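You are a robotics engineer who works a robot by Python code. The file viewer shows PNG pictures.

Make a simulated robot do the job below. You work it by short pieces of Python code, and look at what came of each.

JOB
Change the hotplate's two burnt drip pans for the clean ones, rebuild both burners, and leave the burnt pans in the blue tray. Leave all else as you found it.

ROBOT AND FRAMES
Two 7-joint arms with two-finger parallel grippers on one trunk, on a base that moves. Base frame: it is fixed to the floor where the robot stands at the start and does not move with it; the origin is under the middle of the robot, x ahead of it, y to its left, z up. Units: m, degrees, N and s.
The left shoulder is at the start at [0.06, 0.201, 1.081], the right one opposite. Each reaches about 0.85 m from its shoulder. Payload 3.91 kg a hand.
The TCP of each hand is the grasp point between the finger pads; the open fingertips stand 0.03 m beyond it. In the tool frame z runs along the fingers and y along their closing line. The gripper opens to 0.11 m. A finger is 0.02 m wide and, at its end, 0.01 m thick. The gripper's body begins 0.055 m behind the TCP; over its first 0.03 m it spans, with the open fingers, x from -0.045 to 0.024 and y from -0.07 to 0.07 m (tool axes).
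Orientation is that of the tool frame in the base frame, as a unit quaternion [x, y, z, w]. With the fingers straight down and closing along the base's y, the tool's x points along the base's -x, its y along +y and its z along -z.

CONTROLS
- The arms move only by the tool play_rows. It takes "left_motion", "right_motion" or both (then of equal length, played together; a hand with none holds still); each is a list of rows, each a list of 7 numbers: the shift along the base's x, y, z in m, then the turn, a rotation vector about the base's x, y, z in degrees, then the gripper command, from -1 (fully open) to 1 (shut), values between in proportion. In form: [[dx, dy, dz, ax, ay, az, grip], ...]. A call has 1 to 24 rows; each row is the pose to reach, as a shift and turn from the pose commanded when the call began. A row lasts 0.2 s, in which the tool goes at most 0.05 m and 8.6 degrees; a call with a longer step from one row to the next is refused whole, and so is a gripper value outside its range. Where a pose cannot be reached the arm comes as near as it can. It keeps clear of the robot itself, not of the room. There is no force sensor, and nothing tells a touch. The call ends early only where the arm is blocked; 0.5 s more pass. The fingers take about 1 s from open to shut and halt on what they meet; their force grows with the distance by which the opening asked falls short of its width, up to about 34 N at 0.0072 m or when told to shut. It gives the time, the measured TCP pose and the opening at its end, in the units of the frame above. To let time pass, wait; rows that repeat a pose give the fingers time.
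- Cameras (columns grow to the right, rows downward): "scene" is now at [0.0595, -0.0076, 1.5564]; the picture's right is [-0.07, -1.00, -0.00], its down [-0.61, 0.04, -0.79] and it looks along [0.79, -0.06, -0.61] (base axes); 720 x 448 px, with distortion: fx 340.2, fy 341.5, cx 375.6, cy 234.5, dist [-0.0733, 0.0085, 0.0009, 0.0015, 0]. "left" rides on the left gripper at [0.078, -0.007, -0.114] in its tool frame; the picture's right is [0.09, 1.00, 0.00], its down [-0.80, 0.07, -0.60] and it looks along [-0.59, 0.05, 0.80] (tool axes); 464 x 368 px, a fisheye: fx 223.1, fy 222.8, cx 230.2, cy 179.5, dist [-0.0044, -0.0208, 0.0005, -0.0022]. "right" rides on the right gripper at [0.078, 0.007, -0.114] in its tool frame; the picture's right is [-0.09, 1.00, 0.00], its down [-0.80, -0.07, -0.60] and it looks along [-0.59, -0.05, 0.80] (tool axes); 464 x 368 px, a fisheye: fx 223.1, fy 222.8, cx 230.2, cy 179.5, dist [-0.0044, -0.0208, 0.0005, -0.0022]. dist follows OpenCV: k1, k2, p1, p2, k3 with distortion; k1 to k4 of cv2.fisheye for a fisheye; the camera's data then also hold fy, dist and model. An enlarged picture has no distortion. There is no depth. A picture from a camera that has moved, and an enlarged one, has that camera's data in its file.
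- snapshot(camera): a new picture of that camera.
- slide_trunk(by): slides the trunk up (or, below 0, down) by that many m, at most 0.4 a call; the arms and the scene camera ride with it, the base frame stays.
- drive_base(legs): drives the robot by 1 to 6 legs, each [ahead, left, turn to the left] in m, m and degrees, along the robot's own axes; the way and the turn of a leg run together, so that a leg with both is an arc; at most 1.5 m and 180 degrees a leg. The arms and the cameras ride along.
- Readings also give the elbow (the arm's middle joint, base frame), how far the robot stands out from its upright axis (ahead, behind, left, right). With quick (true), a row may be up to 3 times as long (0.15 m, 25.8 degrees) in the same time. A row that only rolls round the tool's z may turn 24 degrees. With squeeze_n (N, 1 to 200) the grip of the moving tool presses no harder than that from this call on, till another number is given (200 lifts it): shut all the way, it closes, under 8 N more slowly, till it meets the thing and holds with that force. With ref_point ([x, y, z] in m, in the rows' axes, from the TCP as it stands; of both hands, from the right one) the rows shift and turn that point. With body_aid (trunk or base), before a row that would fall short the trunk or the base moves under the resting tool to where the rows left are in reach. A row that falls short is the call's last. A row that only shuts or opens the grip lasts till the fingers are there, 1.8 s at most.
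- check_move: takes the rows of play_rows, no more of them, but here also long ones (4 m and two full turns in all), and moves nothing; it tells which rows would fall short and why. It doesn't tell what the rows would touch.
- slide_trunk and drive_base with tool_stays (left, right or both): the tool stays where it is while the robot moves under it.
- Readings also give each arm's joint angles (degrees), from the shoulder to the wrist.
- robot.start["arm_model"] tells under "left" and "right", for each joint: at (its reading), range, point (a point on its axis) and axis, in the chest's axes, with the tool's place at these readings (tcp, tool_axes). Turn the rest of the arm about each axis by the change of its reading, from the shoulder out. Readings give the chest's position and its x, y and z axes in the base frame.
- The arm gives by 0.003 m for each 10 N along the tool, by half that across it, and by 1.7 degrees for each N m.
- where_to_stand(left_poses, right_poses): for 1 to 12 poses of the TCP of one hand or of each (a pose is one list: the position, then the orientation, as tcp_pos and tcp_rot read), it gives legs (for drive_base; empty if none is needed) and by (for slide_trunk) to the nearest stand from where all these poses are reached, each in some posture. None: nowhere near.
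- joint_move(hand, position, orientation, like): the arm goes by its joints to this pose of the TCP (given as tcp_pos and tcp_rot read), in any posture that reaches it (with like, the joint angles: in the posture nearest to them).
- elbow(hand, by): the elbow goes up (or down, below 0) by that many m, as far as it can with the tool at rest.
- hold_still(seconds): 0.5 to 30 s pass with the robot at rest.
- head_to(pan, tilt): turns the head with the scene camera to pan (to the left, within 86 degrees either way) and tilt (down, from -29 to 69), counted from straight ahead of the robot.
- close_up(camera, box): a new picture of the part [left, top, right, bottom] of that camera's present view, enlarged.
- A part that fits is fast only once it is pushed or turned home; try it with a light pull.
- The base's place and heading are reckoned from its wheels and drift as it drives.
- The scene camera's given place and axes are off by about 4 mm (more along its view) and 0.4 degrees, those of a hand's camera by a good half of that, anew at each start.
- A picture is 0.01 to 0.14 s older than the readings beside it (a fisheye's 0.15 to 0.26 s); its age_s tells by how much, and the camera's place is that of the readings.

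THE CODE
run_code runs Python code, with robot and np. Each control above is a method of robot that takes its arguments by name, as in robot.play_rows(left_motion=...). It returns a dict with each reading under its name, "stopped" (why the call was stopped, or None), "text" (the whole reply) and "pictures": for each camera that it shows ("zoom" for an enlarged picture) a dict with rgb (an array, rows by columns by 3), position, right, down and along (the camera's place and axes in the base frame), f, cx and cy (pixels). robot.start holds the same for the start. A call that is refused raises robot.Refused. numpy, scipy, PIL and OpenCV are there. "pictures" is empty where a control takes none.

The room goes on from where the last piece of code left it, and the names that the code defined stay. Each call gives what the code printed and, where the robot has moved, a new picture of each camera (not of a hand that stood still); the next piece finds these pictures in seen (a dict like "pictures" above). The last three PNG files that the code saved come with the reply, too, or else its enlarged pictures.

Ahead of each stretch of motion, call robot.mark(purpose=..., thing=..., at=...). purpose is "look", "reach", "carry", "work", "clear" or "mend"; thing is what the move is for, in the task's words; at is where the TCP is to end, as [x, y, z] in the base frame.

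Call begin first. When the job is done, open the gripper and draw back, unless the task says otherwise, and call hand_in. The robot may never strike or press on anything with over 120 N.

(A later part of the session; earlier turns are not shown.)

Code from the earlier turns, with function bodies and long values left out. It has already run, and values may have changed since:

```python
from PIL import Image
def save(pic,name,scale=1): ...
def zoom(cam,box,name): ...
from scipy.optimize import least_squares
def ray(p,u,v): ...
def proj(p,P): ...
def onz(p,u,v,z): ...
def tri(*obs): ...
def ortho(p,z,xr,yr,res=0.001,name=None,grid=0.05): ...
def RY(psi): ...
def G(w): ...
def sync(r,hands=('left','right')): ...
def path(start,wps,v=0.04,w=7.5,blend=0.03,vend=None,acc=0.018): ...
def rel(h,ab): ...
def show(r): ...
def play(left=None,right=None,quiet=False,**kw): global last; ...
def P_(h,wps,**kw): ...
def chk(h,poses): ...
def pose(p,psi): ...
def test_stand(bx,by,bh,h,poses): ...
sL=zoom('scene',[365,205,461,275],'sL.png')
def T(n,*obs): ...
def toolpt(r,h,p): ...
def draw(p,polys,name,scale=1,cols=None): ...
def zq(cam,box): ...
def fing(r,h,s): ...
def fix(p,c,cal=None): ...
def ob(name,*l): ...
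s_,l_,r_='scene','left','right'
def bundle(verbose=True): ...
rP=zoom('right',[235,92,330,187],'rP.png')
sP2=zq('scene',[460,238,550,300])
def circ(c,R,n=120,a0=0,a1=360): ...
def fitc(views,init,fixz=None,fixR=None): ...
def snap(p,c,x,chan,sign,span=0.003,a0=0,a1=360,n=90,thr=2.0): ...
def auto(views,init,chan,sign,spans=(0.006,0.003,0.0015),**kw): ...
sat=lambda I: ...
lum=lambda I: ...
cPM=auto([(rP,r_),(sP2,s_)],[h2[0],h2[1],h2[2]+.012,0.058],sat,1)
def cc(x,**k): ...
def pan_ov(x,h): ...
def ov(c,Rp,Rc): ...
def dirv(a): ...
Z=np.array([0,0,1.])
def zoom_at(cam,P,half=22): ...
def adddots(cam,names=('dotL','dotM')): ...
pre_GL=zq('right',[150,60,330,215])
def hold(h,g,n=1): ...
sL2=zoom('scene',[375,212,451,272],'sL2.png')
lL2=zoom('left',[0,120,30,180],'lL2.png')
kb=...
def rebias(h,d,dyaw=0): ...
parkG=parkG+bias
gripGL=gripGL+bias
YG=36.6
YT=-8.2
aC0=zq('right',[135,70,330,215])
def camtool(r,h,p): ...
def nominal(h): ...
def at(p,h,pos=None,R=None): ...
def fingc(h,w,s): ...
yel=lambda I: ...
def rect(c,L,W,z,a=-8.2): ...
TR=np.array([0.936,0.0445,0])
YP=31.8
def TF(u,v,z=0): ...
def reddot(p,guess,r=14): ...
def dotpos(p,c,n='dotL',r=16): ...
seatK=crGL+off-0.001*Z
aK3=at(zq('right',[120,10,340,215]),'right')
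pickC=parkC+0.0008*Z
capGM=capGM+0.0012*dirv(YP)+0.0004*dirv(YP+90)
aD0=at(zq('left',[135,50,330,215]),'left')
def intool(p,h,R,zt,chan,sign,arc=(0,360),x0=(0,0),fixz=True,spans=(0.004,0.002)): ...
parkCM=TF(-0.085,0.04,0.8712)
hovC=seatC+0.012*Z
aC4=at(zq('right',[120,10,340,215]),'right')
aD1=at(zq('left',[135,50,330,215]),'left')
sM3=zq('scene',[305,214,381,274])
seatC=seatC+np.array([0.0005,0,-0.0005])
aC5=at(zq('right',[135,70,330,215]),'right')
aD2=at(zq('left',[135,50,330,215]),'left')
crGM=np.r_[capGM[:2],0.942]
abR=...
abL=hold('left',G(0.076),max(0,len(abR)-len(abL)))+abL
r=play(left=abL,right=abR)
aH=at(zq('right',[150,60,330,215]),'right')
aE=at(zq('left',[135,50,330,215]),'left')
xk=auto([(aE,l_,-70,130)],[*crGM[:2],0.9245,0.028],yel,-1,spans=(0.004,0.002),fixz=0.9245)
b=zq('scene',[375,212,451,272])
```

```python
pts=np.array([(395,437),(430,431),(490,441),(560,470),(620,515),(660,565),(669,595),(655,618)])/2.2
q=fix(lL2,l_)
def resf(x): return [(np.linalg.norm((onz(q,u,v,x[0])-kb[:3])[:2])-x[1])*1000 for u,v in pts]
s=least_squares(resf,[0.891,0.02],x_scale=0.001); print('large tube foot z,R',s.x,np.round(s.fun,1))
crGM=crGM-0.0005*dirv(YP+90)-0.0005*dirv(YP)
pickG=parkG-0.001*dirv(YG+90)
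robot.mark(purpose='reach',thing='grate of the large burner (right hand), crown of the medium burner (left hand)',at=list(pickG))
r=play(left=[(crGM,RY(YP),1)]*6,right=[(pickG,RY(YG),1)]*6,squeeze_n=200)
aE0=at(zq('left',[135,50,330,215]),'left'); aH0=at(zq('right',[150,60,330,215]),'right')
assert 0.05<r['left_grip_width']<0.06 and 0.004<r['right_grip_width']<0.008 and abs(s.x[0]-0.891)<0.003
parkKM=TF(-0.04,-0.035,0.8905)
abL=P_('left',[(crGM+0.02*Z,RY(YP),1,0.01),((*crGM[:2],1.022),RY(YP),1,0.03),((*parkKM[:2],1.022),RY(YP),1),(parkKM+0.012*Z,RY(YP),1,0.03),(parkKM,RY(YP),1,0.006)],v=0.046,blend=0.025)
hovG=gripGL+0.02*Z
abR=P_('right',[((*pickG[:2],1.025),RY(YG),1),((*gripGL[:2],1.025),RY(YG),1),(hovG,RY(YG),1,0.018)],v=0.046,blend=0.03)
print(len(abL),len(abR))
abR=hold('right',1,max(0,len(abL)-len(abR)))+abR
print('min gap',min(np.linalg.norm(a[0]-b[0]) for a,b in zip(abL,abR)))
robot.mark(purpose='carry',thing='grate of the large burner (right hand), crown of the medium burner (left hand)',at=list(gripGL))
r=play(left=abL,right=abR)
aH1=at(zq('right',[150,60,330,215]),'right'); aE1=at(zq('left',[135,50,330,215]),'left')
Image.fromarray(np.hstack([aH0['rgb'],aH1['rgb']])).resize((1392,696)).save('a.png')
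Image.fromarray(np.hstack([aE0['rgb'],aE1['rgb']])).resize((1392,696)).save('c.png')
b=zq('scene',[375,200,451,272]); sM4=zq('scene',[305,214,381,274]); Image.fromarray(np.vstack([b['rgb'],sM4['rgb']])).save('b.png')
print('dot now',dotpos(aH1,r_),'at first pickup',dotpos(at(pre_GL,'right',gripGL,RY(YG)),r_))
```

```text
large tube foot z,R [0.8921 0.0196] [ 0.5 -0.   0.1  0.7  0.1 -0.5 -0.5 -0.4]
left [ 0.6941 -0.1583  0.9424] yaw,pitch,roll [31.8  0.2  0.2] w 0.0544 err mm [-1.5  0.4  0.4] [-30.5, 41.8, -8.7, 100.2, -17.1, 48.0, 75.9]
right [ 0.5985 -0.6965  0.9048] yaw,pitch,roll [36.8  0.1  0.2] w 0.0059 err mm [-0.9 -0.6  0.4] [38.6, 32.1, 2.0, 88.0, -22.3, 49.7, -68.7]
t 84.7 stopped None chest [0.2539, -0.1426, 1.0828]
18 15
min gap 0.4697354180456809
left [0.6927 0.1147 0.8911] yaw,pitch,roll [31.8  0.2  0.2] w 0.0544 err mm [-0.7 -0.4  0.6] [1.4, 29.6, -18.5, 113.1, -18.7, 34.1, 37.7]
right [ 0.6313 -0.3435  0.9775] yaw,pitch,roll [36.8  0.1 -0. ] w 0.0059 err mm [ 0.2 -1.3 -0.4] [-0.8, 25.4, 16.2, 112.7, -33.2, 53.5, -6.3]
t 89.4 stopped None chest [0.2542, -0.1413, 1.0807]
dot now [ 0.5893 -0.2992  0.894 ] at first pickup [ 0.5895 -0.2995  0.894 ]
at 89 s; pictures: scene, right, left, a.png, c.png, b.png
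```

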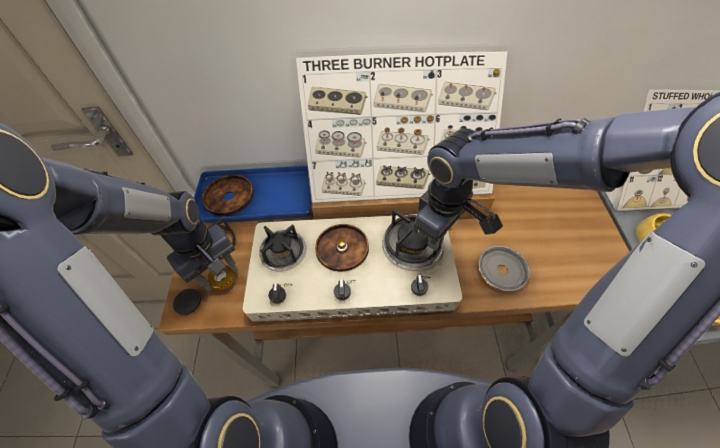

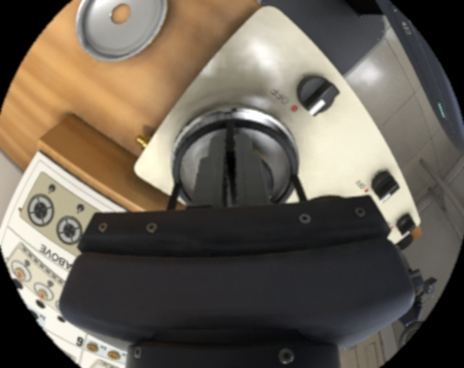

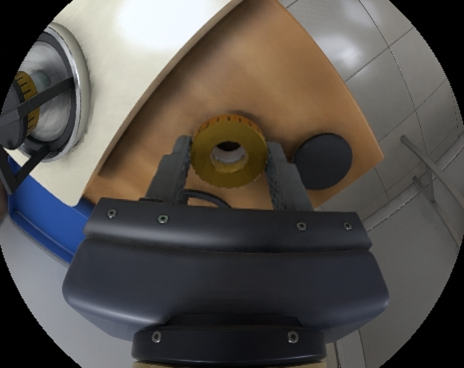

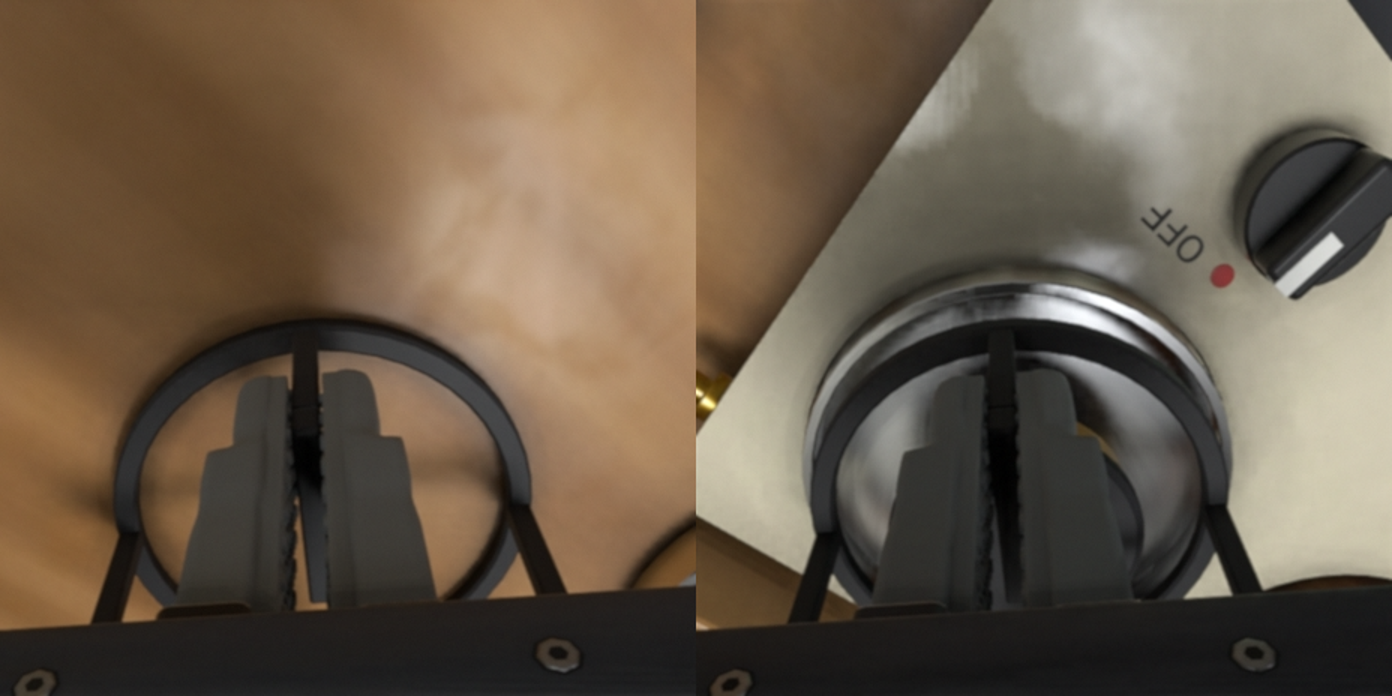

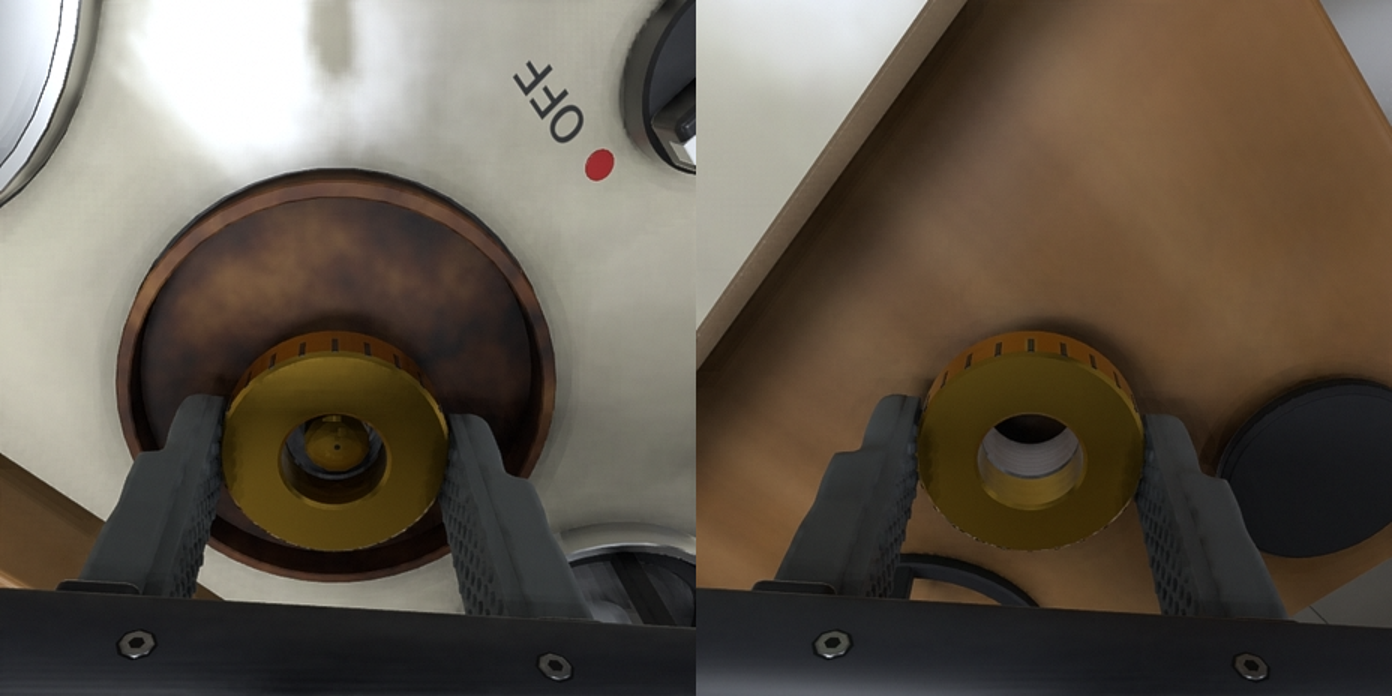

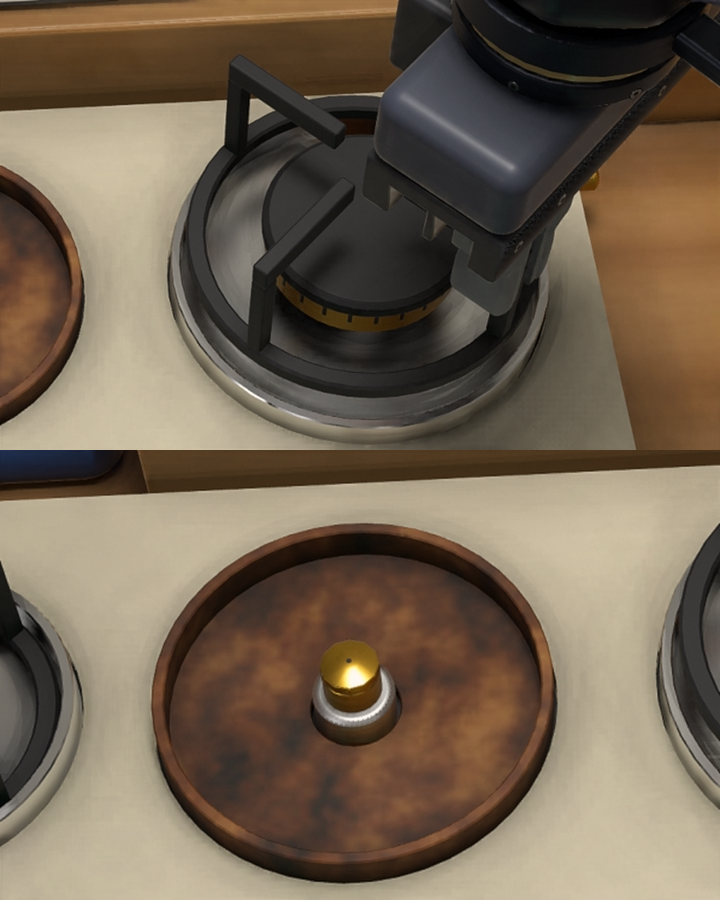

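```python
seatG=gripGL+np.array([-0.0003,0.0003,-0.001])
abR=P_('right',[(seatG,RY(YG),1,0.006)])
robot.mark(purpose='carry',thing='grate of the large burner',at=list(seatG))
r=play(right=abR,left=hold('left',G(0.072),len(abR)))
aH2=at(zq('right',[150,60,330,215]),'right'); aE2=at(zq('left',[135,50,330,215]),'left')
Image.fromarray(np.hstack([pre_GL['rgb'],aH2['rgb']])).resize((1392,696)).save('a.png')
Image.fromarray(np.hstack([aE1['rgb'],aE2['rgb']])).resize((1392,696)).save('c.png')
b=zq('scene',[365,205,461,275]); Image.fromarray(np.vstack([sL['rgb'],b['rgb']])).save('b.png')
```

```text
left [0.6935 0.1142 0.8913] yaw,pitch,roll [31.8  0.3  0.2] w 0.0724 err mm [ 0.1 -0.9  0.8] [1.3, 29.7, -18.5, 113.1, -18.7, 34.0, 37.8]
right [ 0.6311 -0.3417  0.9575] yaw,pitch,roll [36.8  0.1 -0. ] w 0.0059 err mm [0.3 0.2 0.6] [-0.9, 27.7, 14.9, 114.1, -35.3, 50.0, -4.7]
t 90.6 stopped None chest [0.2541, -0.1413, 1.0807]
at 91 s; pictures: scene, right, left, a.png, c.png, b.png
```

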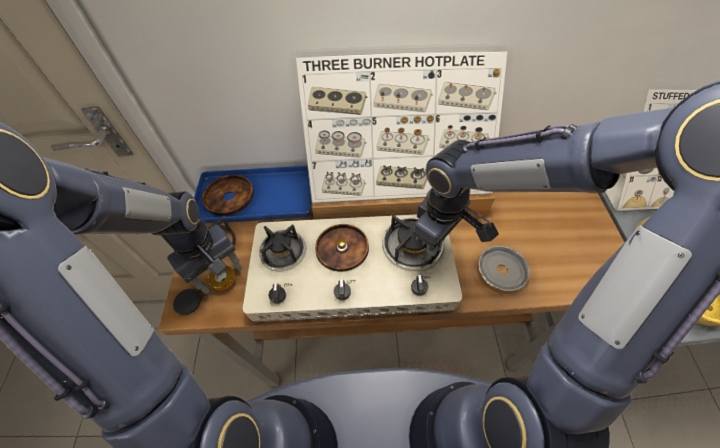

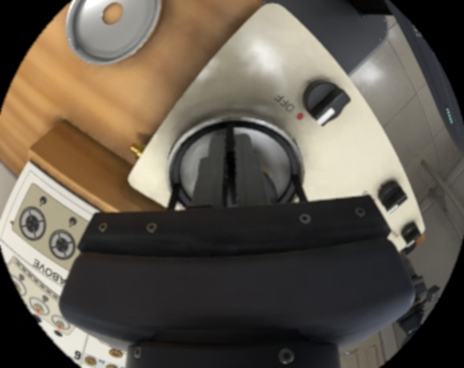

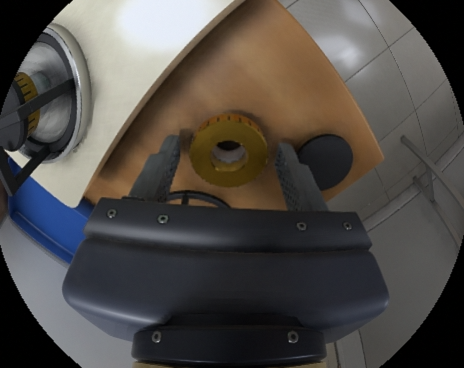

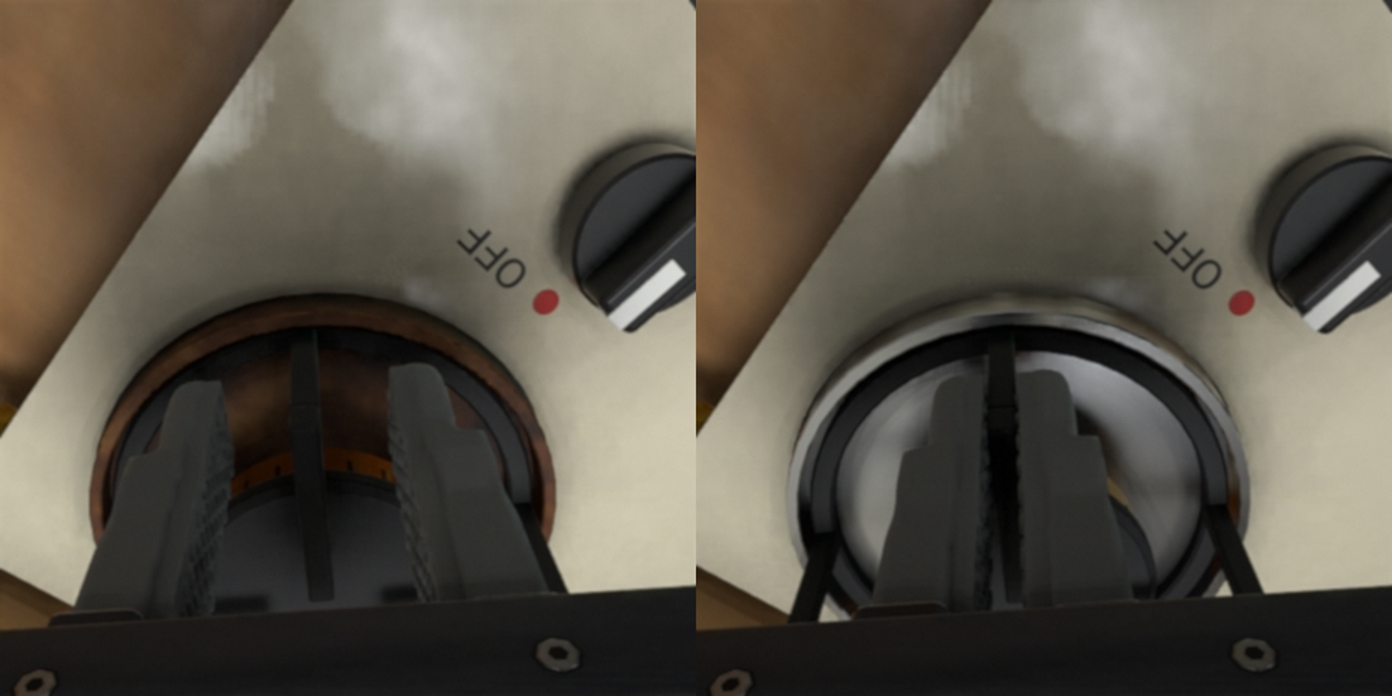

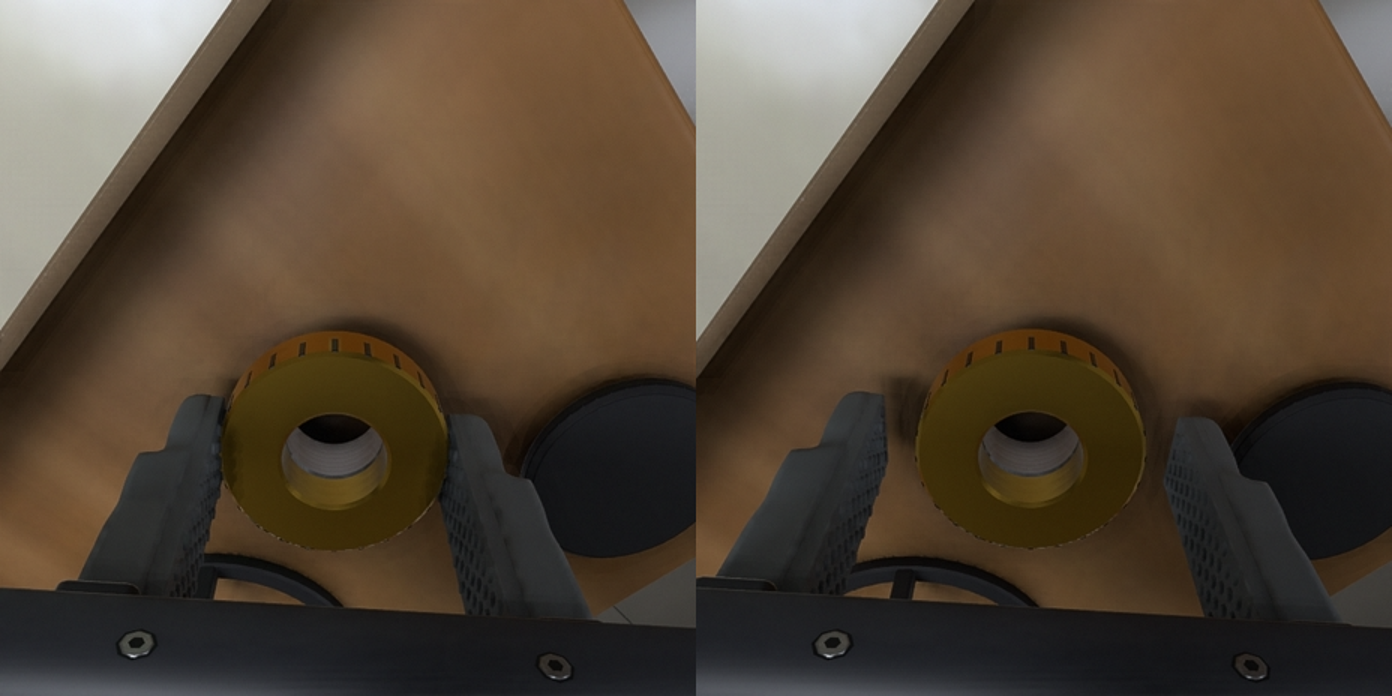

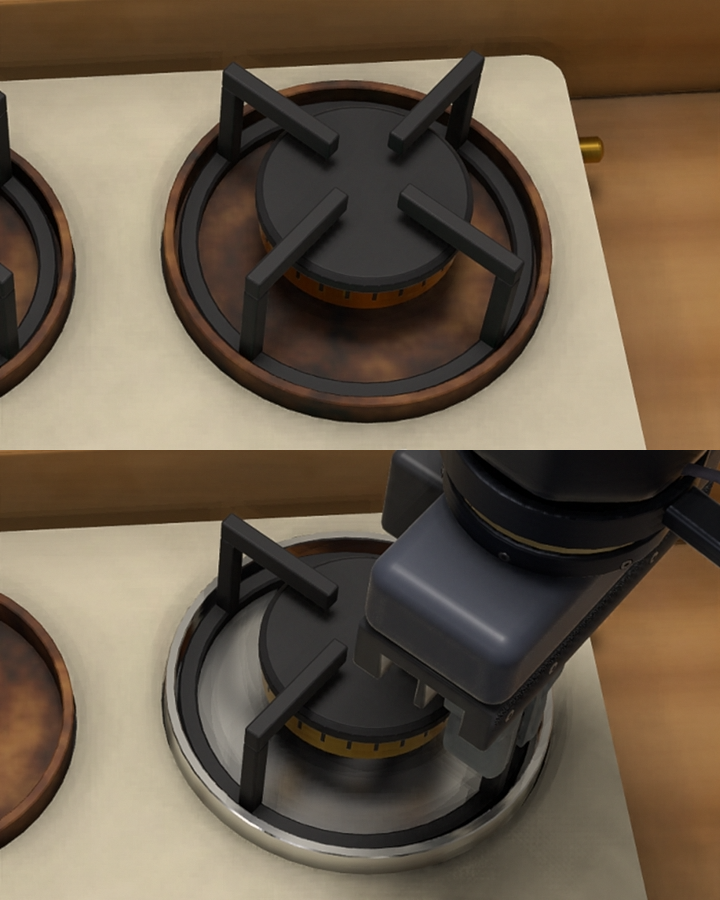

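```python
cPM=auto([(rP,r_),(sP2,s_)],cPM,sat,1,spans=(0.003,0.0015),fixR=0.058)
robot.mark(purpose='clear',thing='grate of the large burner',at=list(seatG+0.045*Z))
r=play(right=hold('right',G(0.026)),quiet=True)
cleanGM=np.array([cPM[0],cPM[1],0.877])+0.0565*dirv(YT-90)
PMl=np.array([0.6953,-0.1589,0])
panGM=PMl+0.0565*dirv(YP+90)+0.9255*Z
abR=P_('right',[((*seatG[:2],1.0),RY(YG),G(0.026)),((0.612,-0.45,0.995),RY(14),G(0.024)),(cleanGM+0.075*Z,RY(YT),G(0.024)),(cleanGM,RY(YT),G(0.024),0.022)],v=0.046,blend=0.035)
abL=P_('left',[((*parkKM[:2],1.003),RY(YP),G(0.072)),((*panGM[:2],1.003),RY(YP),G(0.024)),(panGM,RY(YP),G(0.024),0.02)],v=0.046,blend=0.03)
print(len(abL),len(abR))
abL=hold('left',G(0.072),max(0,len(abR)-len(abL)))+abL
print('min gap',min(np.linalg.norm(a[0]-b[0]) for a,b in zip(abL,abR)))
robot.mark(purpose='reach',thing='burnt medium drip pan (left hand), clean medium drip pan (right hand)',at=list(panGM))
r=play(left=abL,right=abR)
aF=at(zq('left',[70,20,290,215]),'left')
xp=auto([(aF,l_,60,300)],[*PMl[:2],0.9025,0.058],lum,1,spans=(0.004,0.002),fixR=0.058)
draw(fix(aF,l_),[fingc('left',0.024,1),fingc('left',0.024,-1),cc(xp),circ([PMl[0],PMl[1],0.9025],0.058)],'c.png',2)
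aJ=at(zq('right',[180,30,400,215]),'right')
xq=auto([(aJ,r_,-60,230)],cPM,sat,1,spans=(0.004,0.002),fixR=0.058)
xh=auto([(aJ,r_)],[xq[0],xq[1],xq[2]-0.012,0.013],sat,-1,spans=(0.003,0.0015),fixz=xq[2]-0.012)
draw(fix(aJ,r_),[fingc('right',0.024,1),fingc('right',0.024,-1),cc(xq),cc(xh),circ(xq[:3],0.055)],'a.png',2)
b=zq('scene',[365,205,461,275]); Image.fromarray(np.vstack([sL['rgb'],b['rgb']])).save('b.png')
```

```text
[ 0.5928 -0.5082  0.8509  0.058 ] med mm 0.22 [82, 60]
13 13
min gap 0.46178511463822075
left [ 0.6648 -0.1115  0.9244] yaw,pitch,roll [31.9  0.   0.1] w 0.0239 err mm [-0.7 -0.6 -1.1] [-28.3, 36.8, -10.4, 111.7, -19.8, 40.5, 75.4]
right [ 0.5848 -0.5658  0.8756] yaw,pitch,roll [-7.8  0.1 -0.1] w 0.0236 err mm [ 0.  -1.7 -1.4] [23.0, 28.5, -3.9, 111.0, -29.2, 34.9, -3.1]
t 95.2 stopped None chest [0.2531, -0.1431, 1.0807]
[ 0.6939 -0.1574  0.9022  0.058 ] med mm 0.36 [86]
[ 0.5926 -0.5085  0.8549  0.058 ] med mm 0.14 [74]
[ 0.5924 -0.5085  0.8429  0.0126] med mm 0.10 [90]
at 95 s; pictures: scene, right, left, c.png, a.png, b.png
```

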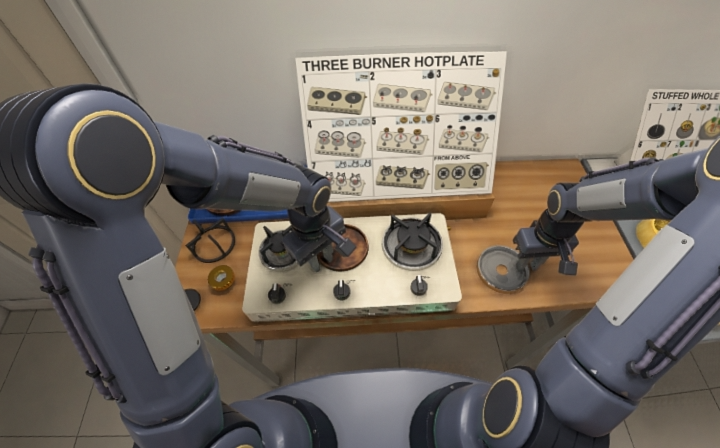

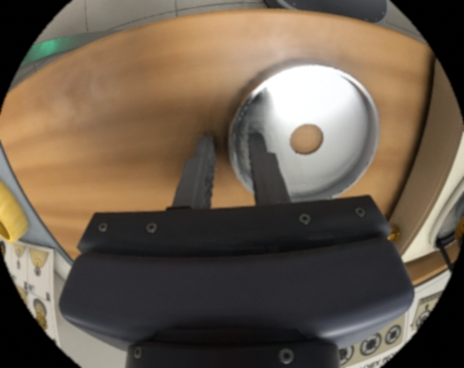

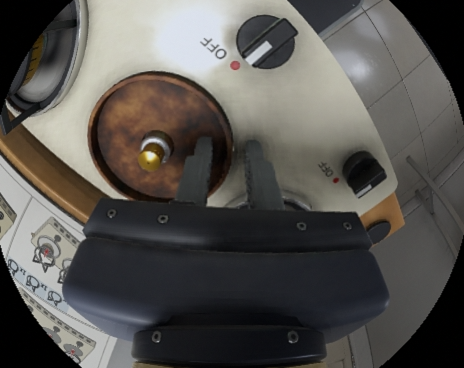

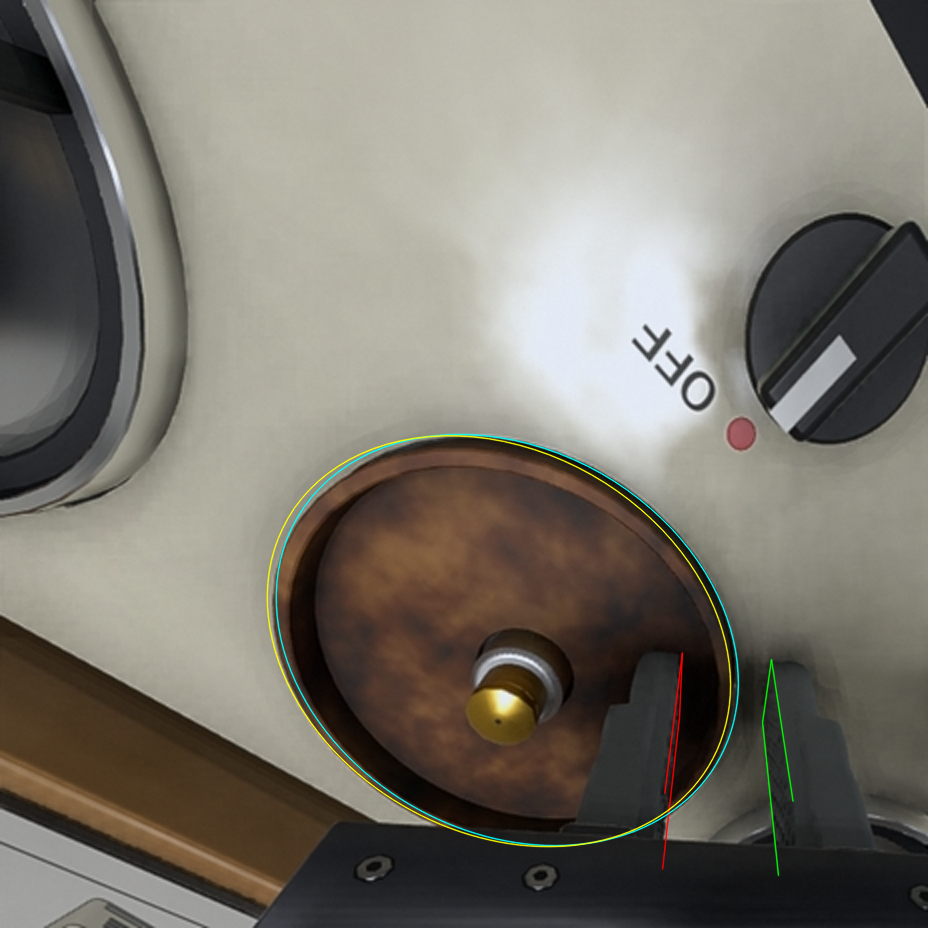

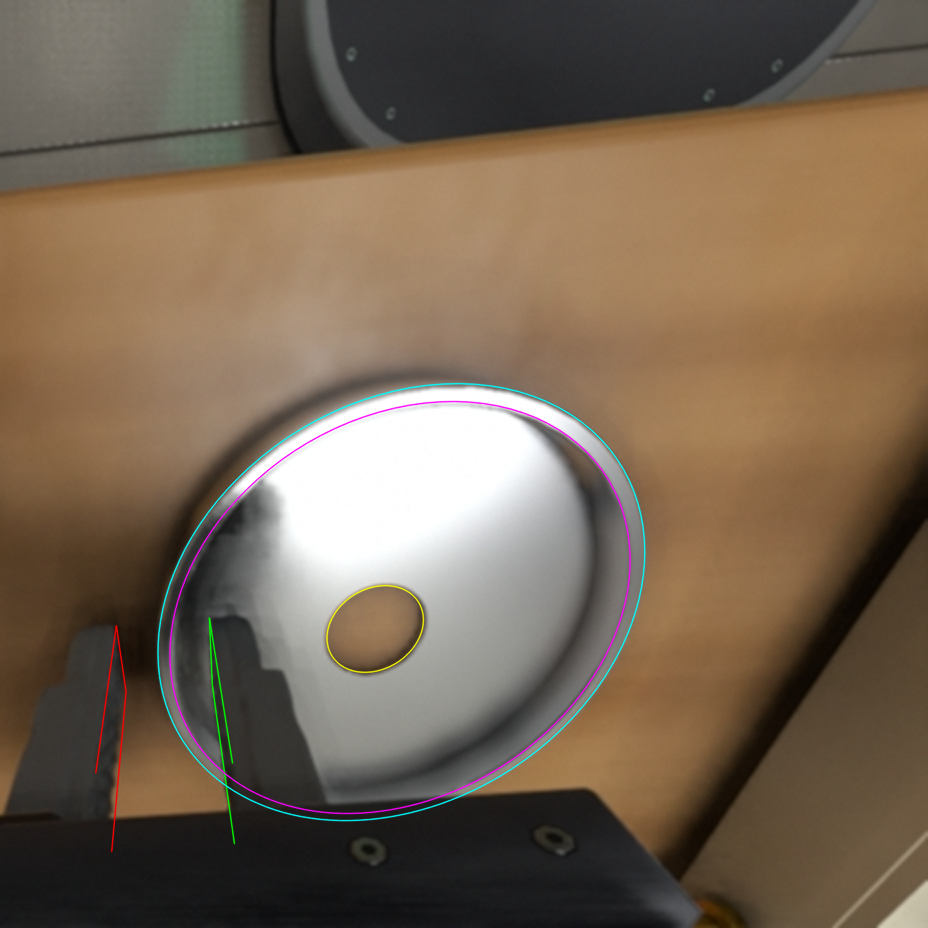

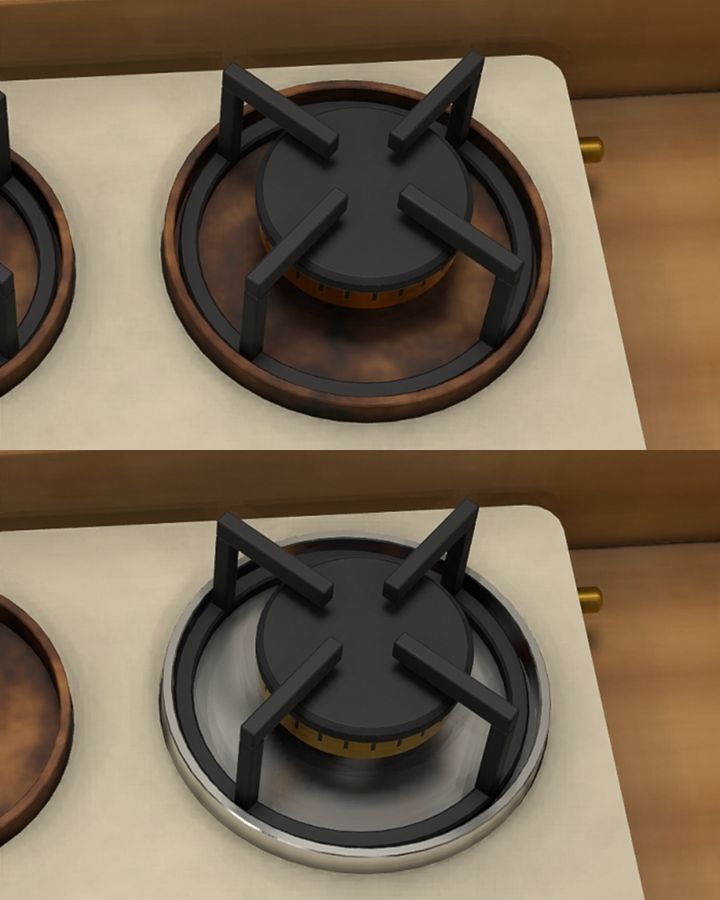

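```python
panGM=panGM+0.001*dirv(YP+90)-0.0008*Z
robot.mark(purpose='reach',thing='burnt medium drip pan (left hand), clean medium drip pan (right hand)',at=list(panGM))
r=play(left=[(panGM,RY(YP),1)]*5,right=hold('right',1,5),squeeze_n=200,quiet=True); print(r['left_grip_width'],r['right_grip_width'])
assert 0.002<r['left_grip_width']<0.006 and 0.002<r['right_grip_width']<0.006
aJ0=at(zq('right',[180,30,400,215]),'right'); aF0=at(zq('left',[70,20,290,215]),'left')
spotM=TR-0.066*dirv(81.8); tM=spotM+0.0565*dirv(YP+90)+0.8792*Z
abL=P_('left',[(panGM+0.03*Z,RY(YP),1,0.011),((*panGM[:2],1.01),RY(YP),1,0.03),((0.725,0.04,1.01),RY(YP),1),((0.885,0.045,1.0),RY(YP),1),(tM+0.05*Z,RY(YP),1,0.035),(tM+0.012*Z,RY(YP),1,0.025),(tM,RY(YP),1,0.007)],v=0.044,blend=0.04)
PMr=np.array([0.6945,-0.1603,0]); seatM=PMr+0.0565*dirv(YT-90)+0.9258*Z; hovM=seatM+0.027*Z
abR=P_('right',[(cleanGM+0.02*Z,RY(YT),1,0.02),((*cleanGM[:2],1.015),RY(YT),1),((*seatM[:2],1.012),RY(YT),1),(hovM,RY(YT),1,0.016)],v=0.046,blend=0.035)
print(len(abL),len(abR))
abR=hold('right',1,max(0,len(abL)-len(abR)))+abR
print('min gap',min(np.linalg.norm(a[0]-b[0]) for a,b in zip(abL,abR)))
print('card clearance',min(np.linalg.norm((p-0.0565*dirv(YP+90))[:2]-np.array([x,-0.102]))-0.058 for p,_,_ in abL for x in (0.82,0.85,0.88)))
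print('low over small grate',[np.round(p,3) for p,_,_ in abL if np.linalg.norm((p-0.0565*dirv(YP+90))[:2]-[0.715,-0.022])<0.11 and p[2]<0.995])
N=len(abR); r=robot.check_move(left_motion=rel('left',abL+[abL[-1]]*(N-len(abL))),right_motion=rel('right',abR)); print(r['text'])
robot.mark(purpose='carry',thing='burnt medium drip pan (left hand), clean medium drip pan (right hand)',at=list(tM))
r=play(left=abL,right=abR)
aJ1=at(zq('right',[180,30,400,215]),'right')
Image.fromarray(np.hstack([aJ0['rgb'],aJ1['rgb']])).resize((1392,696)).save('a.png')
a=at(zq('left',[55,20,330,215]),'left'); save(a,'c.png',1.6)
b=zq('scene',[305,205,381,274]); save(b,'b.png')
```

```text
0.0035 0.003
19 17
min gap 0.33003746398745143
card clearance 0.03559297072298772
low over small grate []
every row is in reach
left [0.8963 0.0289 0.8802] yaw,pitch,roll [31.9  0.   0.1] w 0.0035 err mm [-0.5  1.7  1. ] [-1.1, 58.3, -12.3, 62.4, -11.3, 58.4, 40.3]
right [ 0.6862 -0.2165  0.9529] yaw,pitch,roll [-8.1  0.  -0.2] w 0.003 err mm [-0.2 -0.3  0.1] [-20.1, 43.3, 11.3, 97.5, -31.7, 54.8, 51.4]
t 101.1 stopped None chest [0.2537, -0.1409, 1.0803]
at 101 s; pictures: scene, right, left, a.png, c.png, b.png
```

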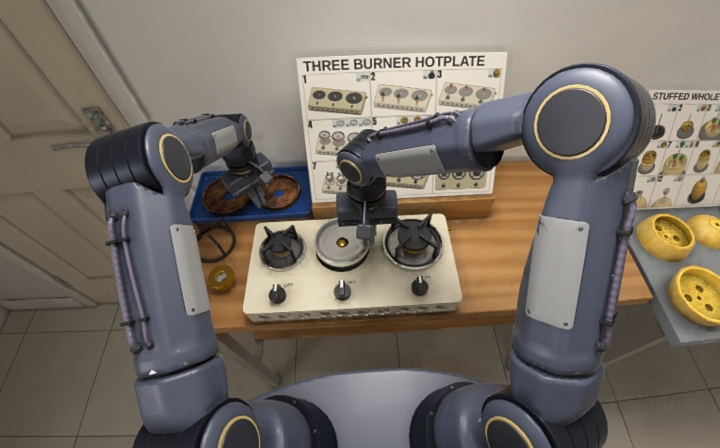

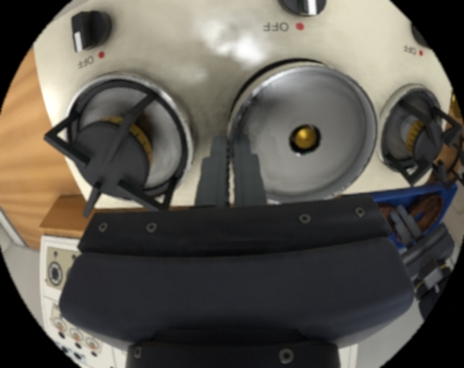

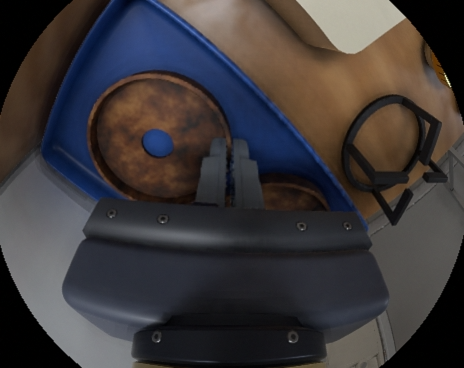

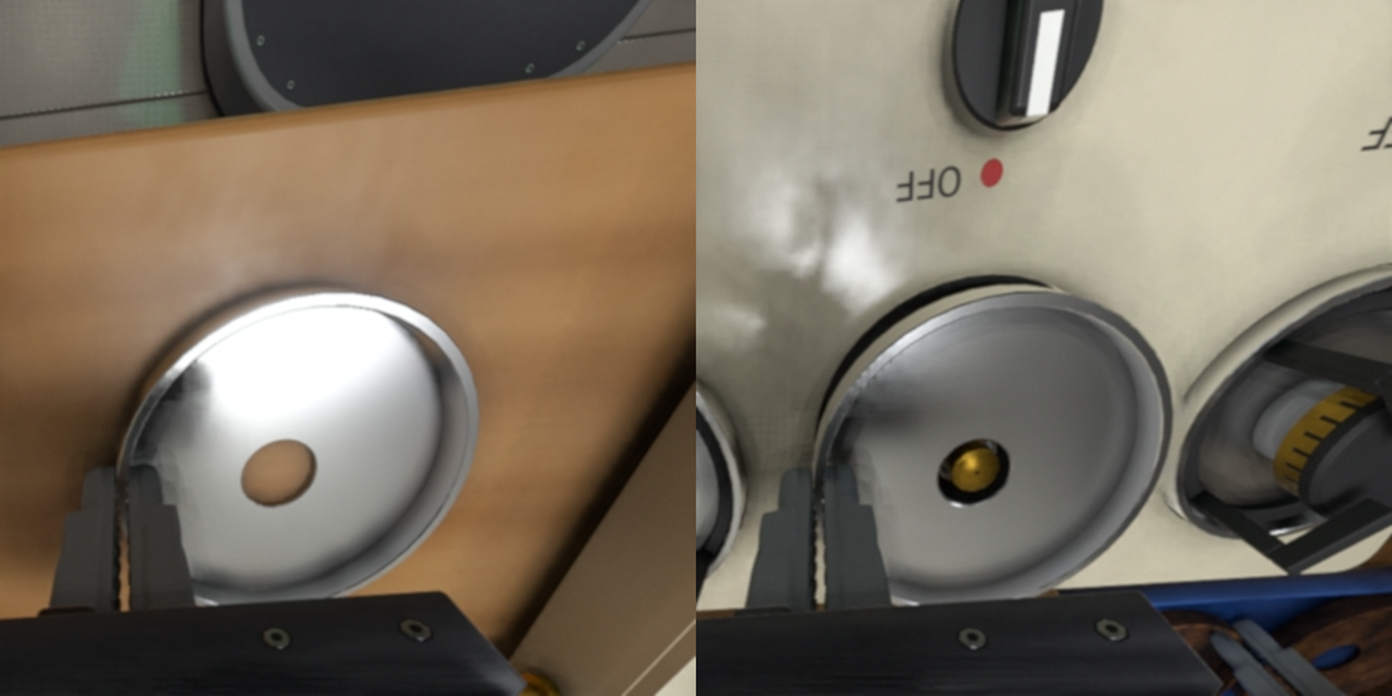

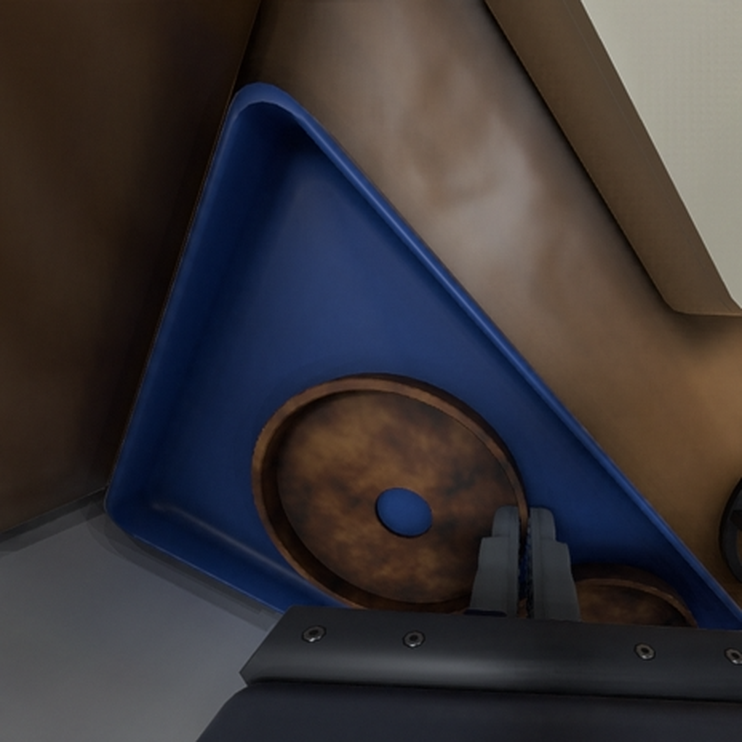

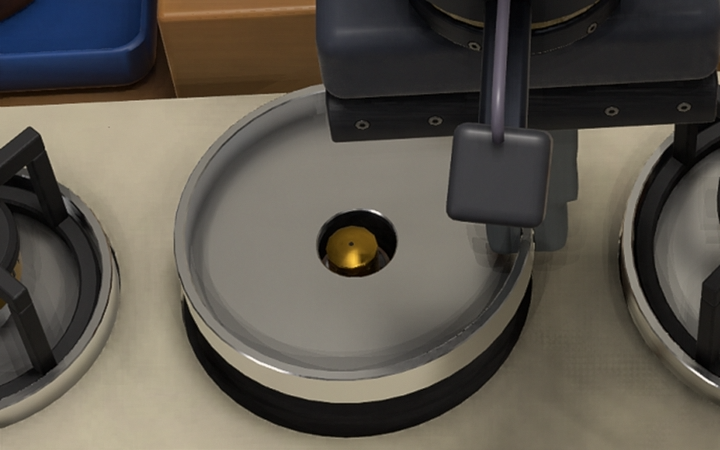

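```python
zh=at(zq('right',[280,113,332,165]),'right'); zs=zq('scene',[326,230,358,254])
xh=auto([(zh,r_),],[*PMr[:2],0.918,0.013],lum,1,spans=(0.003,0.0012),fixz=0.918)
xs=auto([(zs,s_),],[0.695,-0.16,0.918,0.013],lum,1,spans=(0.003,0.0012),fixz=0.918)
draw(fix(zh,r_),[cc(xh),xh[None,:3]],'a.png',2); draw(fix(zs,s_),[cc(xs),xs[None,:3]],'b.png',1.4);
```

```text
[ 0.6945 -0.1615  0.918   0.013 ] med mm 0.06 [90]
[ 0.6931 -0.161   0.918   0.0129] med mm 0.06 [89]
at 101 s; pictures: a.png, b.png
```

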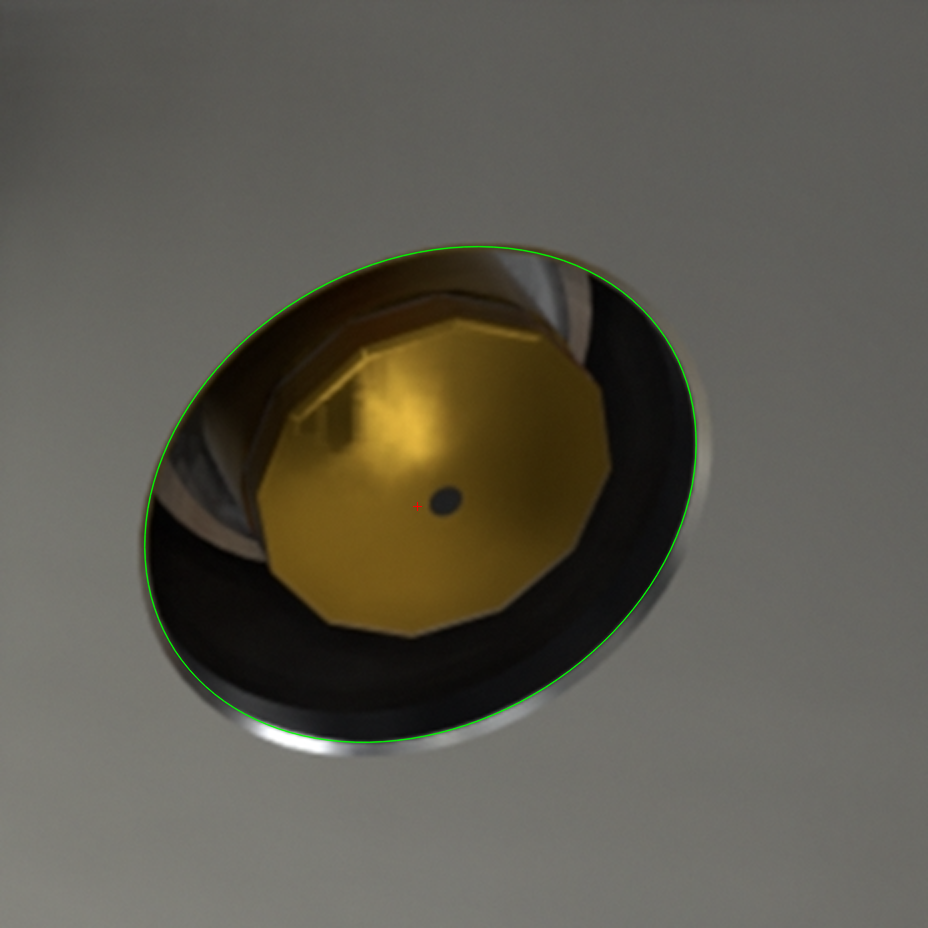

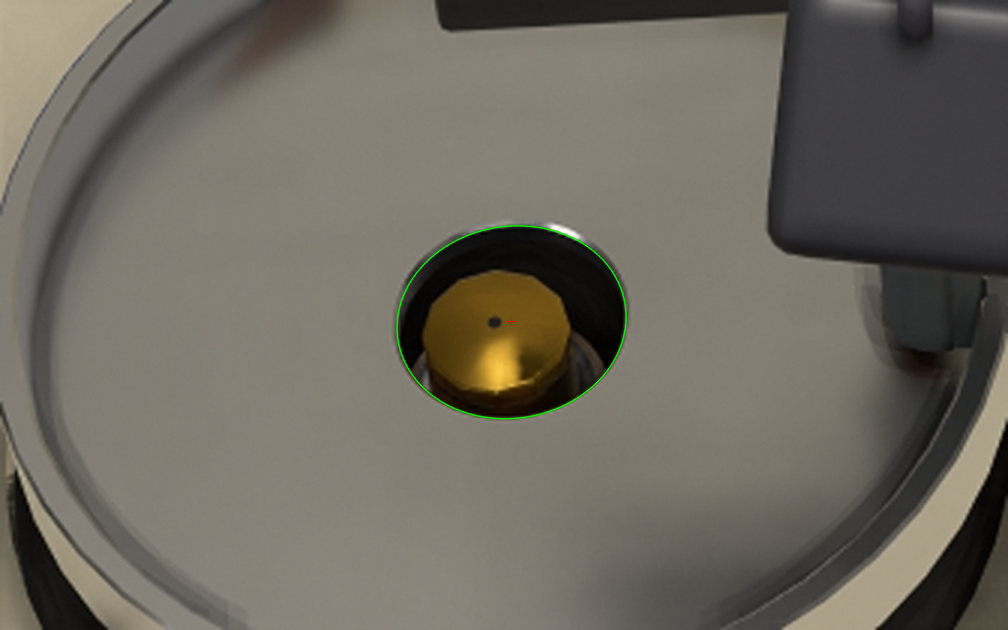

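```python
A=[];B=[]
for p,c,uv,x in ((zh,r_,(446/2,500/2),xh),(zs,s_,(494.5/1.4,322/1.4),xs)):
    o,d=ray(fix(p,c),*uv); M=np.eye(3)-np.outer(d,d); A.append(M); B.append(M@(o-x[:3]))
A.append(np.array([[0,0,0.3]])); B.append([0.3*-0.001])
dj=np.linalg.lstsq(np.vstack(A),np.concatenate(B),rcond=None)[0]; print('jet minus hole',dj*1000)
assert np.linalg.norm(dj[:2])<0.003
seatM=seatM+np.r_[dj[:2],-0.0008]
abR=P_('right',[(seatM+0.02*Z,RY(YT),1,0.007),(seatM,RY(YT),1,0.005)])
robot.mark(purpose='carry',thing='clean medium drip pan',at=list(seatM))
r=play(right=abR,left=hold('left',G(0.018),len(abR)))
aJ2=at(zq('right',[180,30,400,215]),'right')
Image.fromarray(np.hstack([aJ1['rgb'],aJ2['rgb']])).resize((1392,696)).save('a.png')
a=at(zq('left',[55,20,330,215]),'left'); save(a,'c.png',1.6)
b=zq('scene',[305,214,381,274]); Image.fromarray(np.vstack([sM4['rgb'],b['rgb']])).save('b.png')
```

```text
jet minus hole [ 0.7836  1.7691 -1.1073]
left [0.8962 0.0271 0.8792] yaw,pitch,roll [31.9  0.1 -0. ] w 0.0182 err mm [-0.6 -0.1  0. ] [-1.1, 58.5, -12.3, 62.4, -11.2, 58.4, 40.4]
right [ 0.6879 -0.2138  0.9261] yaw,pitch,roll [-8.1 -0.   0.1] w 0.003 err mm [0.7 0.7 1.1] [-20.0, 46.4, 10.0, 98.1, -33.0, 50.8, 52.3]
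t 103.2 stopped None chest [0.2537, -0.1408, 1.0803]
at 103 s; pictures: scene, right, left, a.png, c.png, b.png
```

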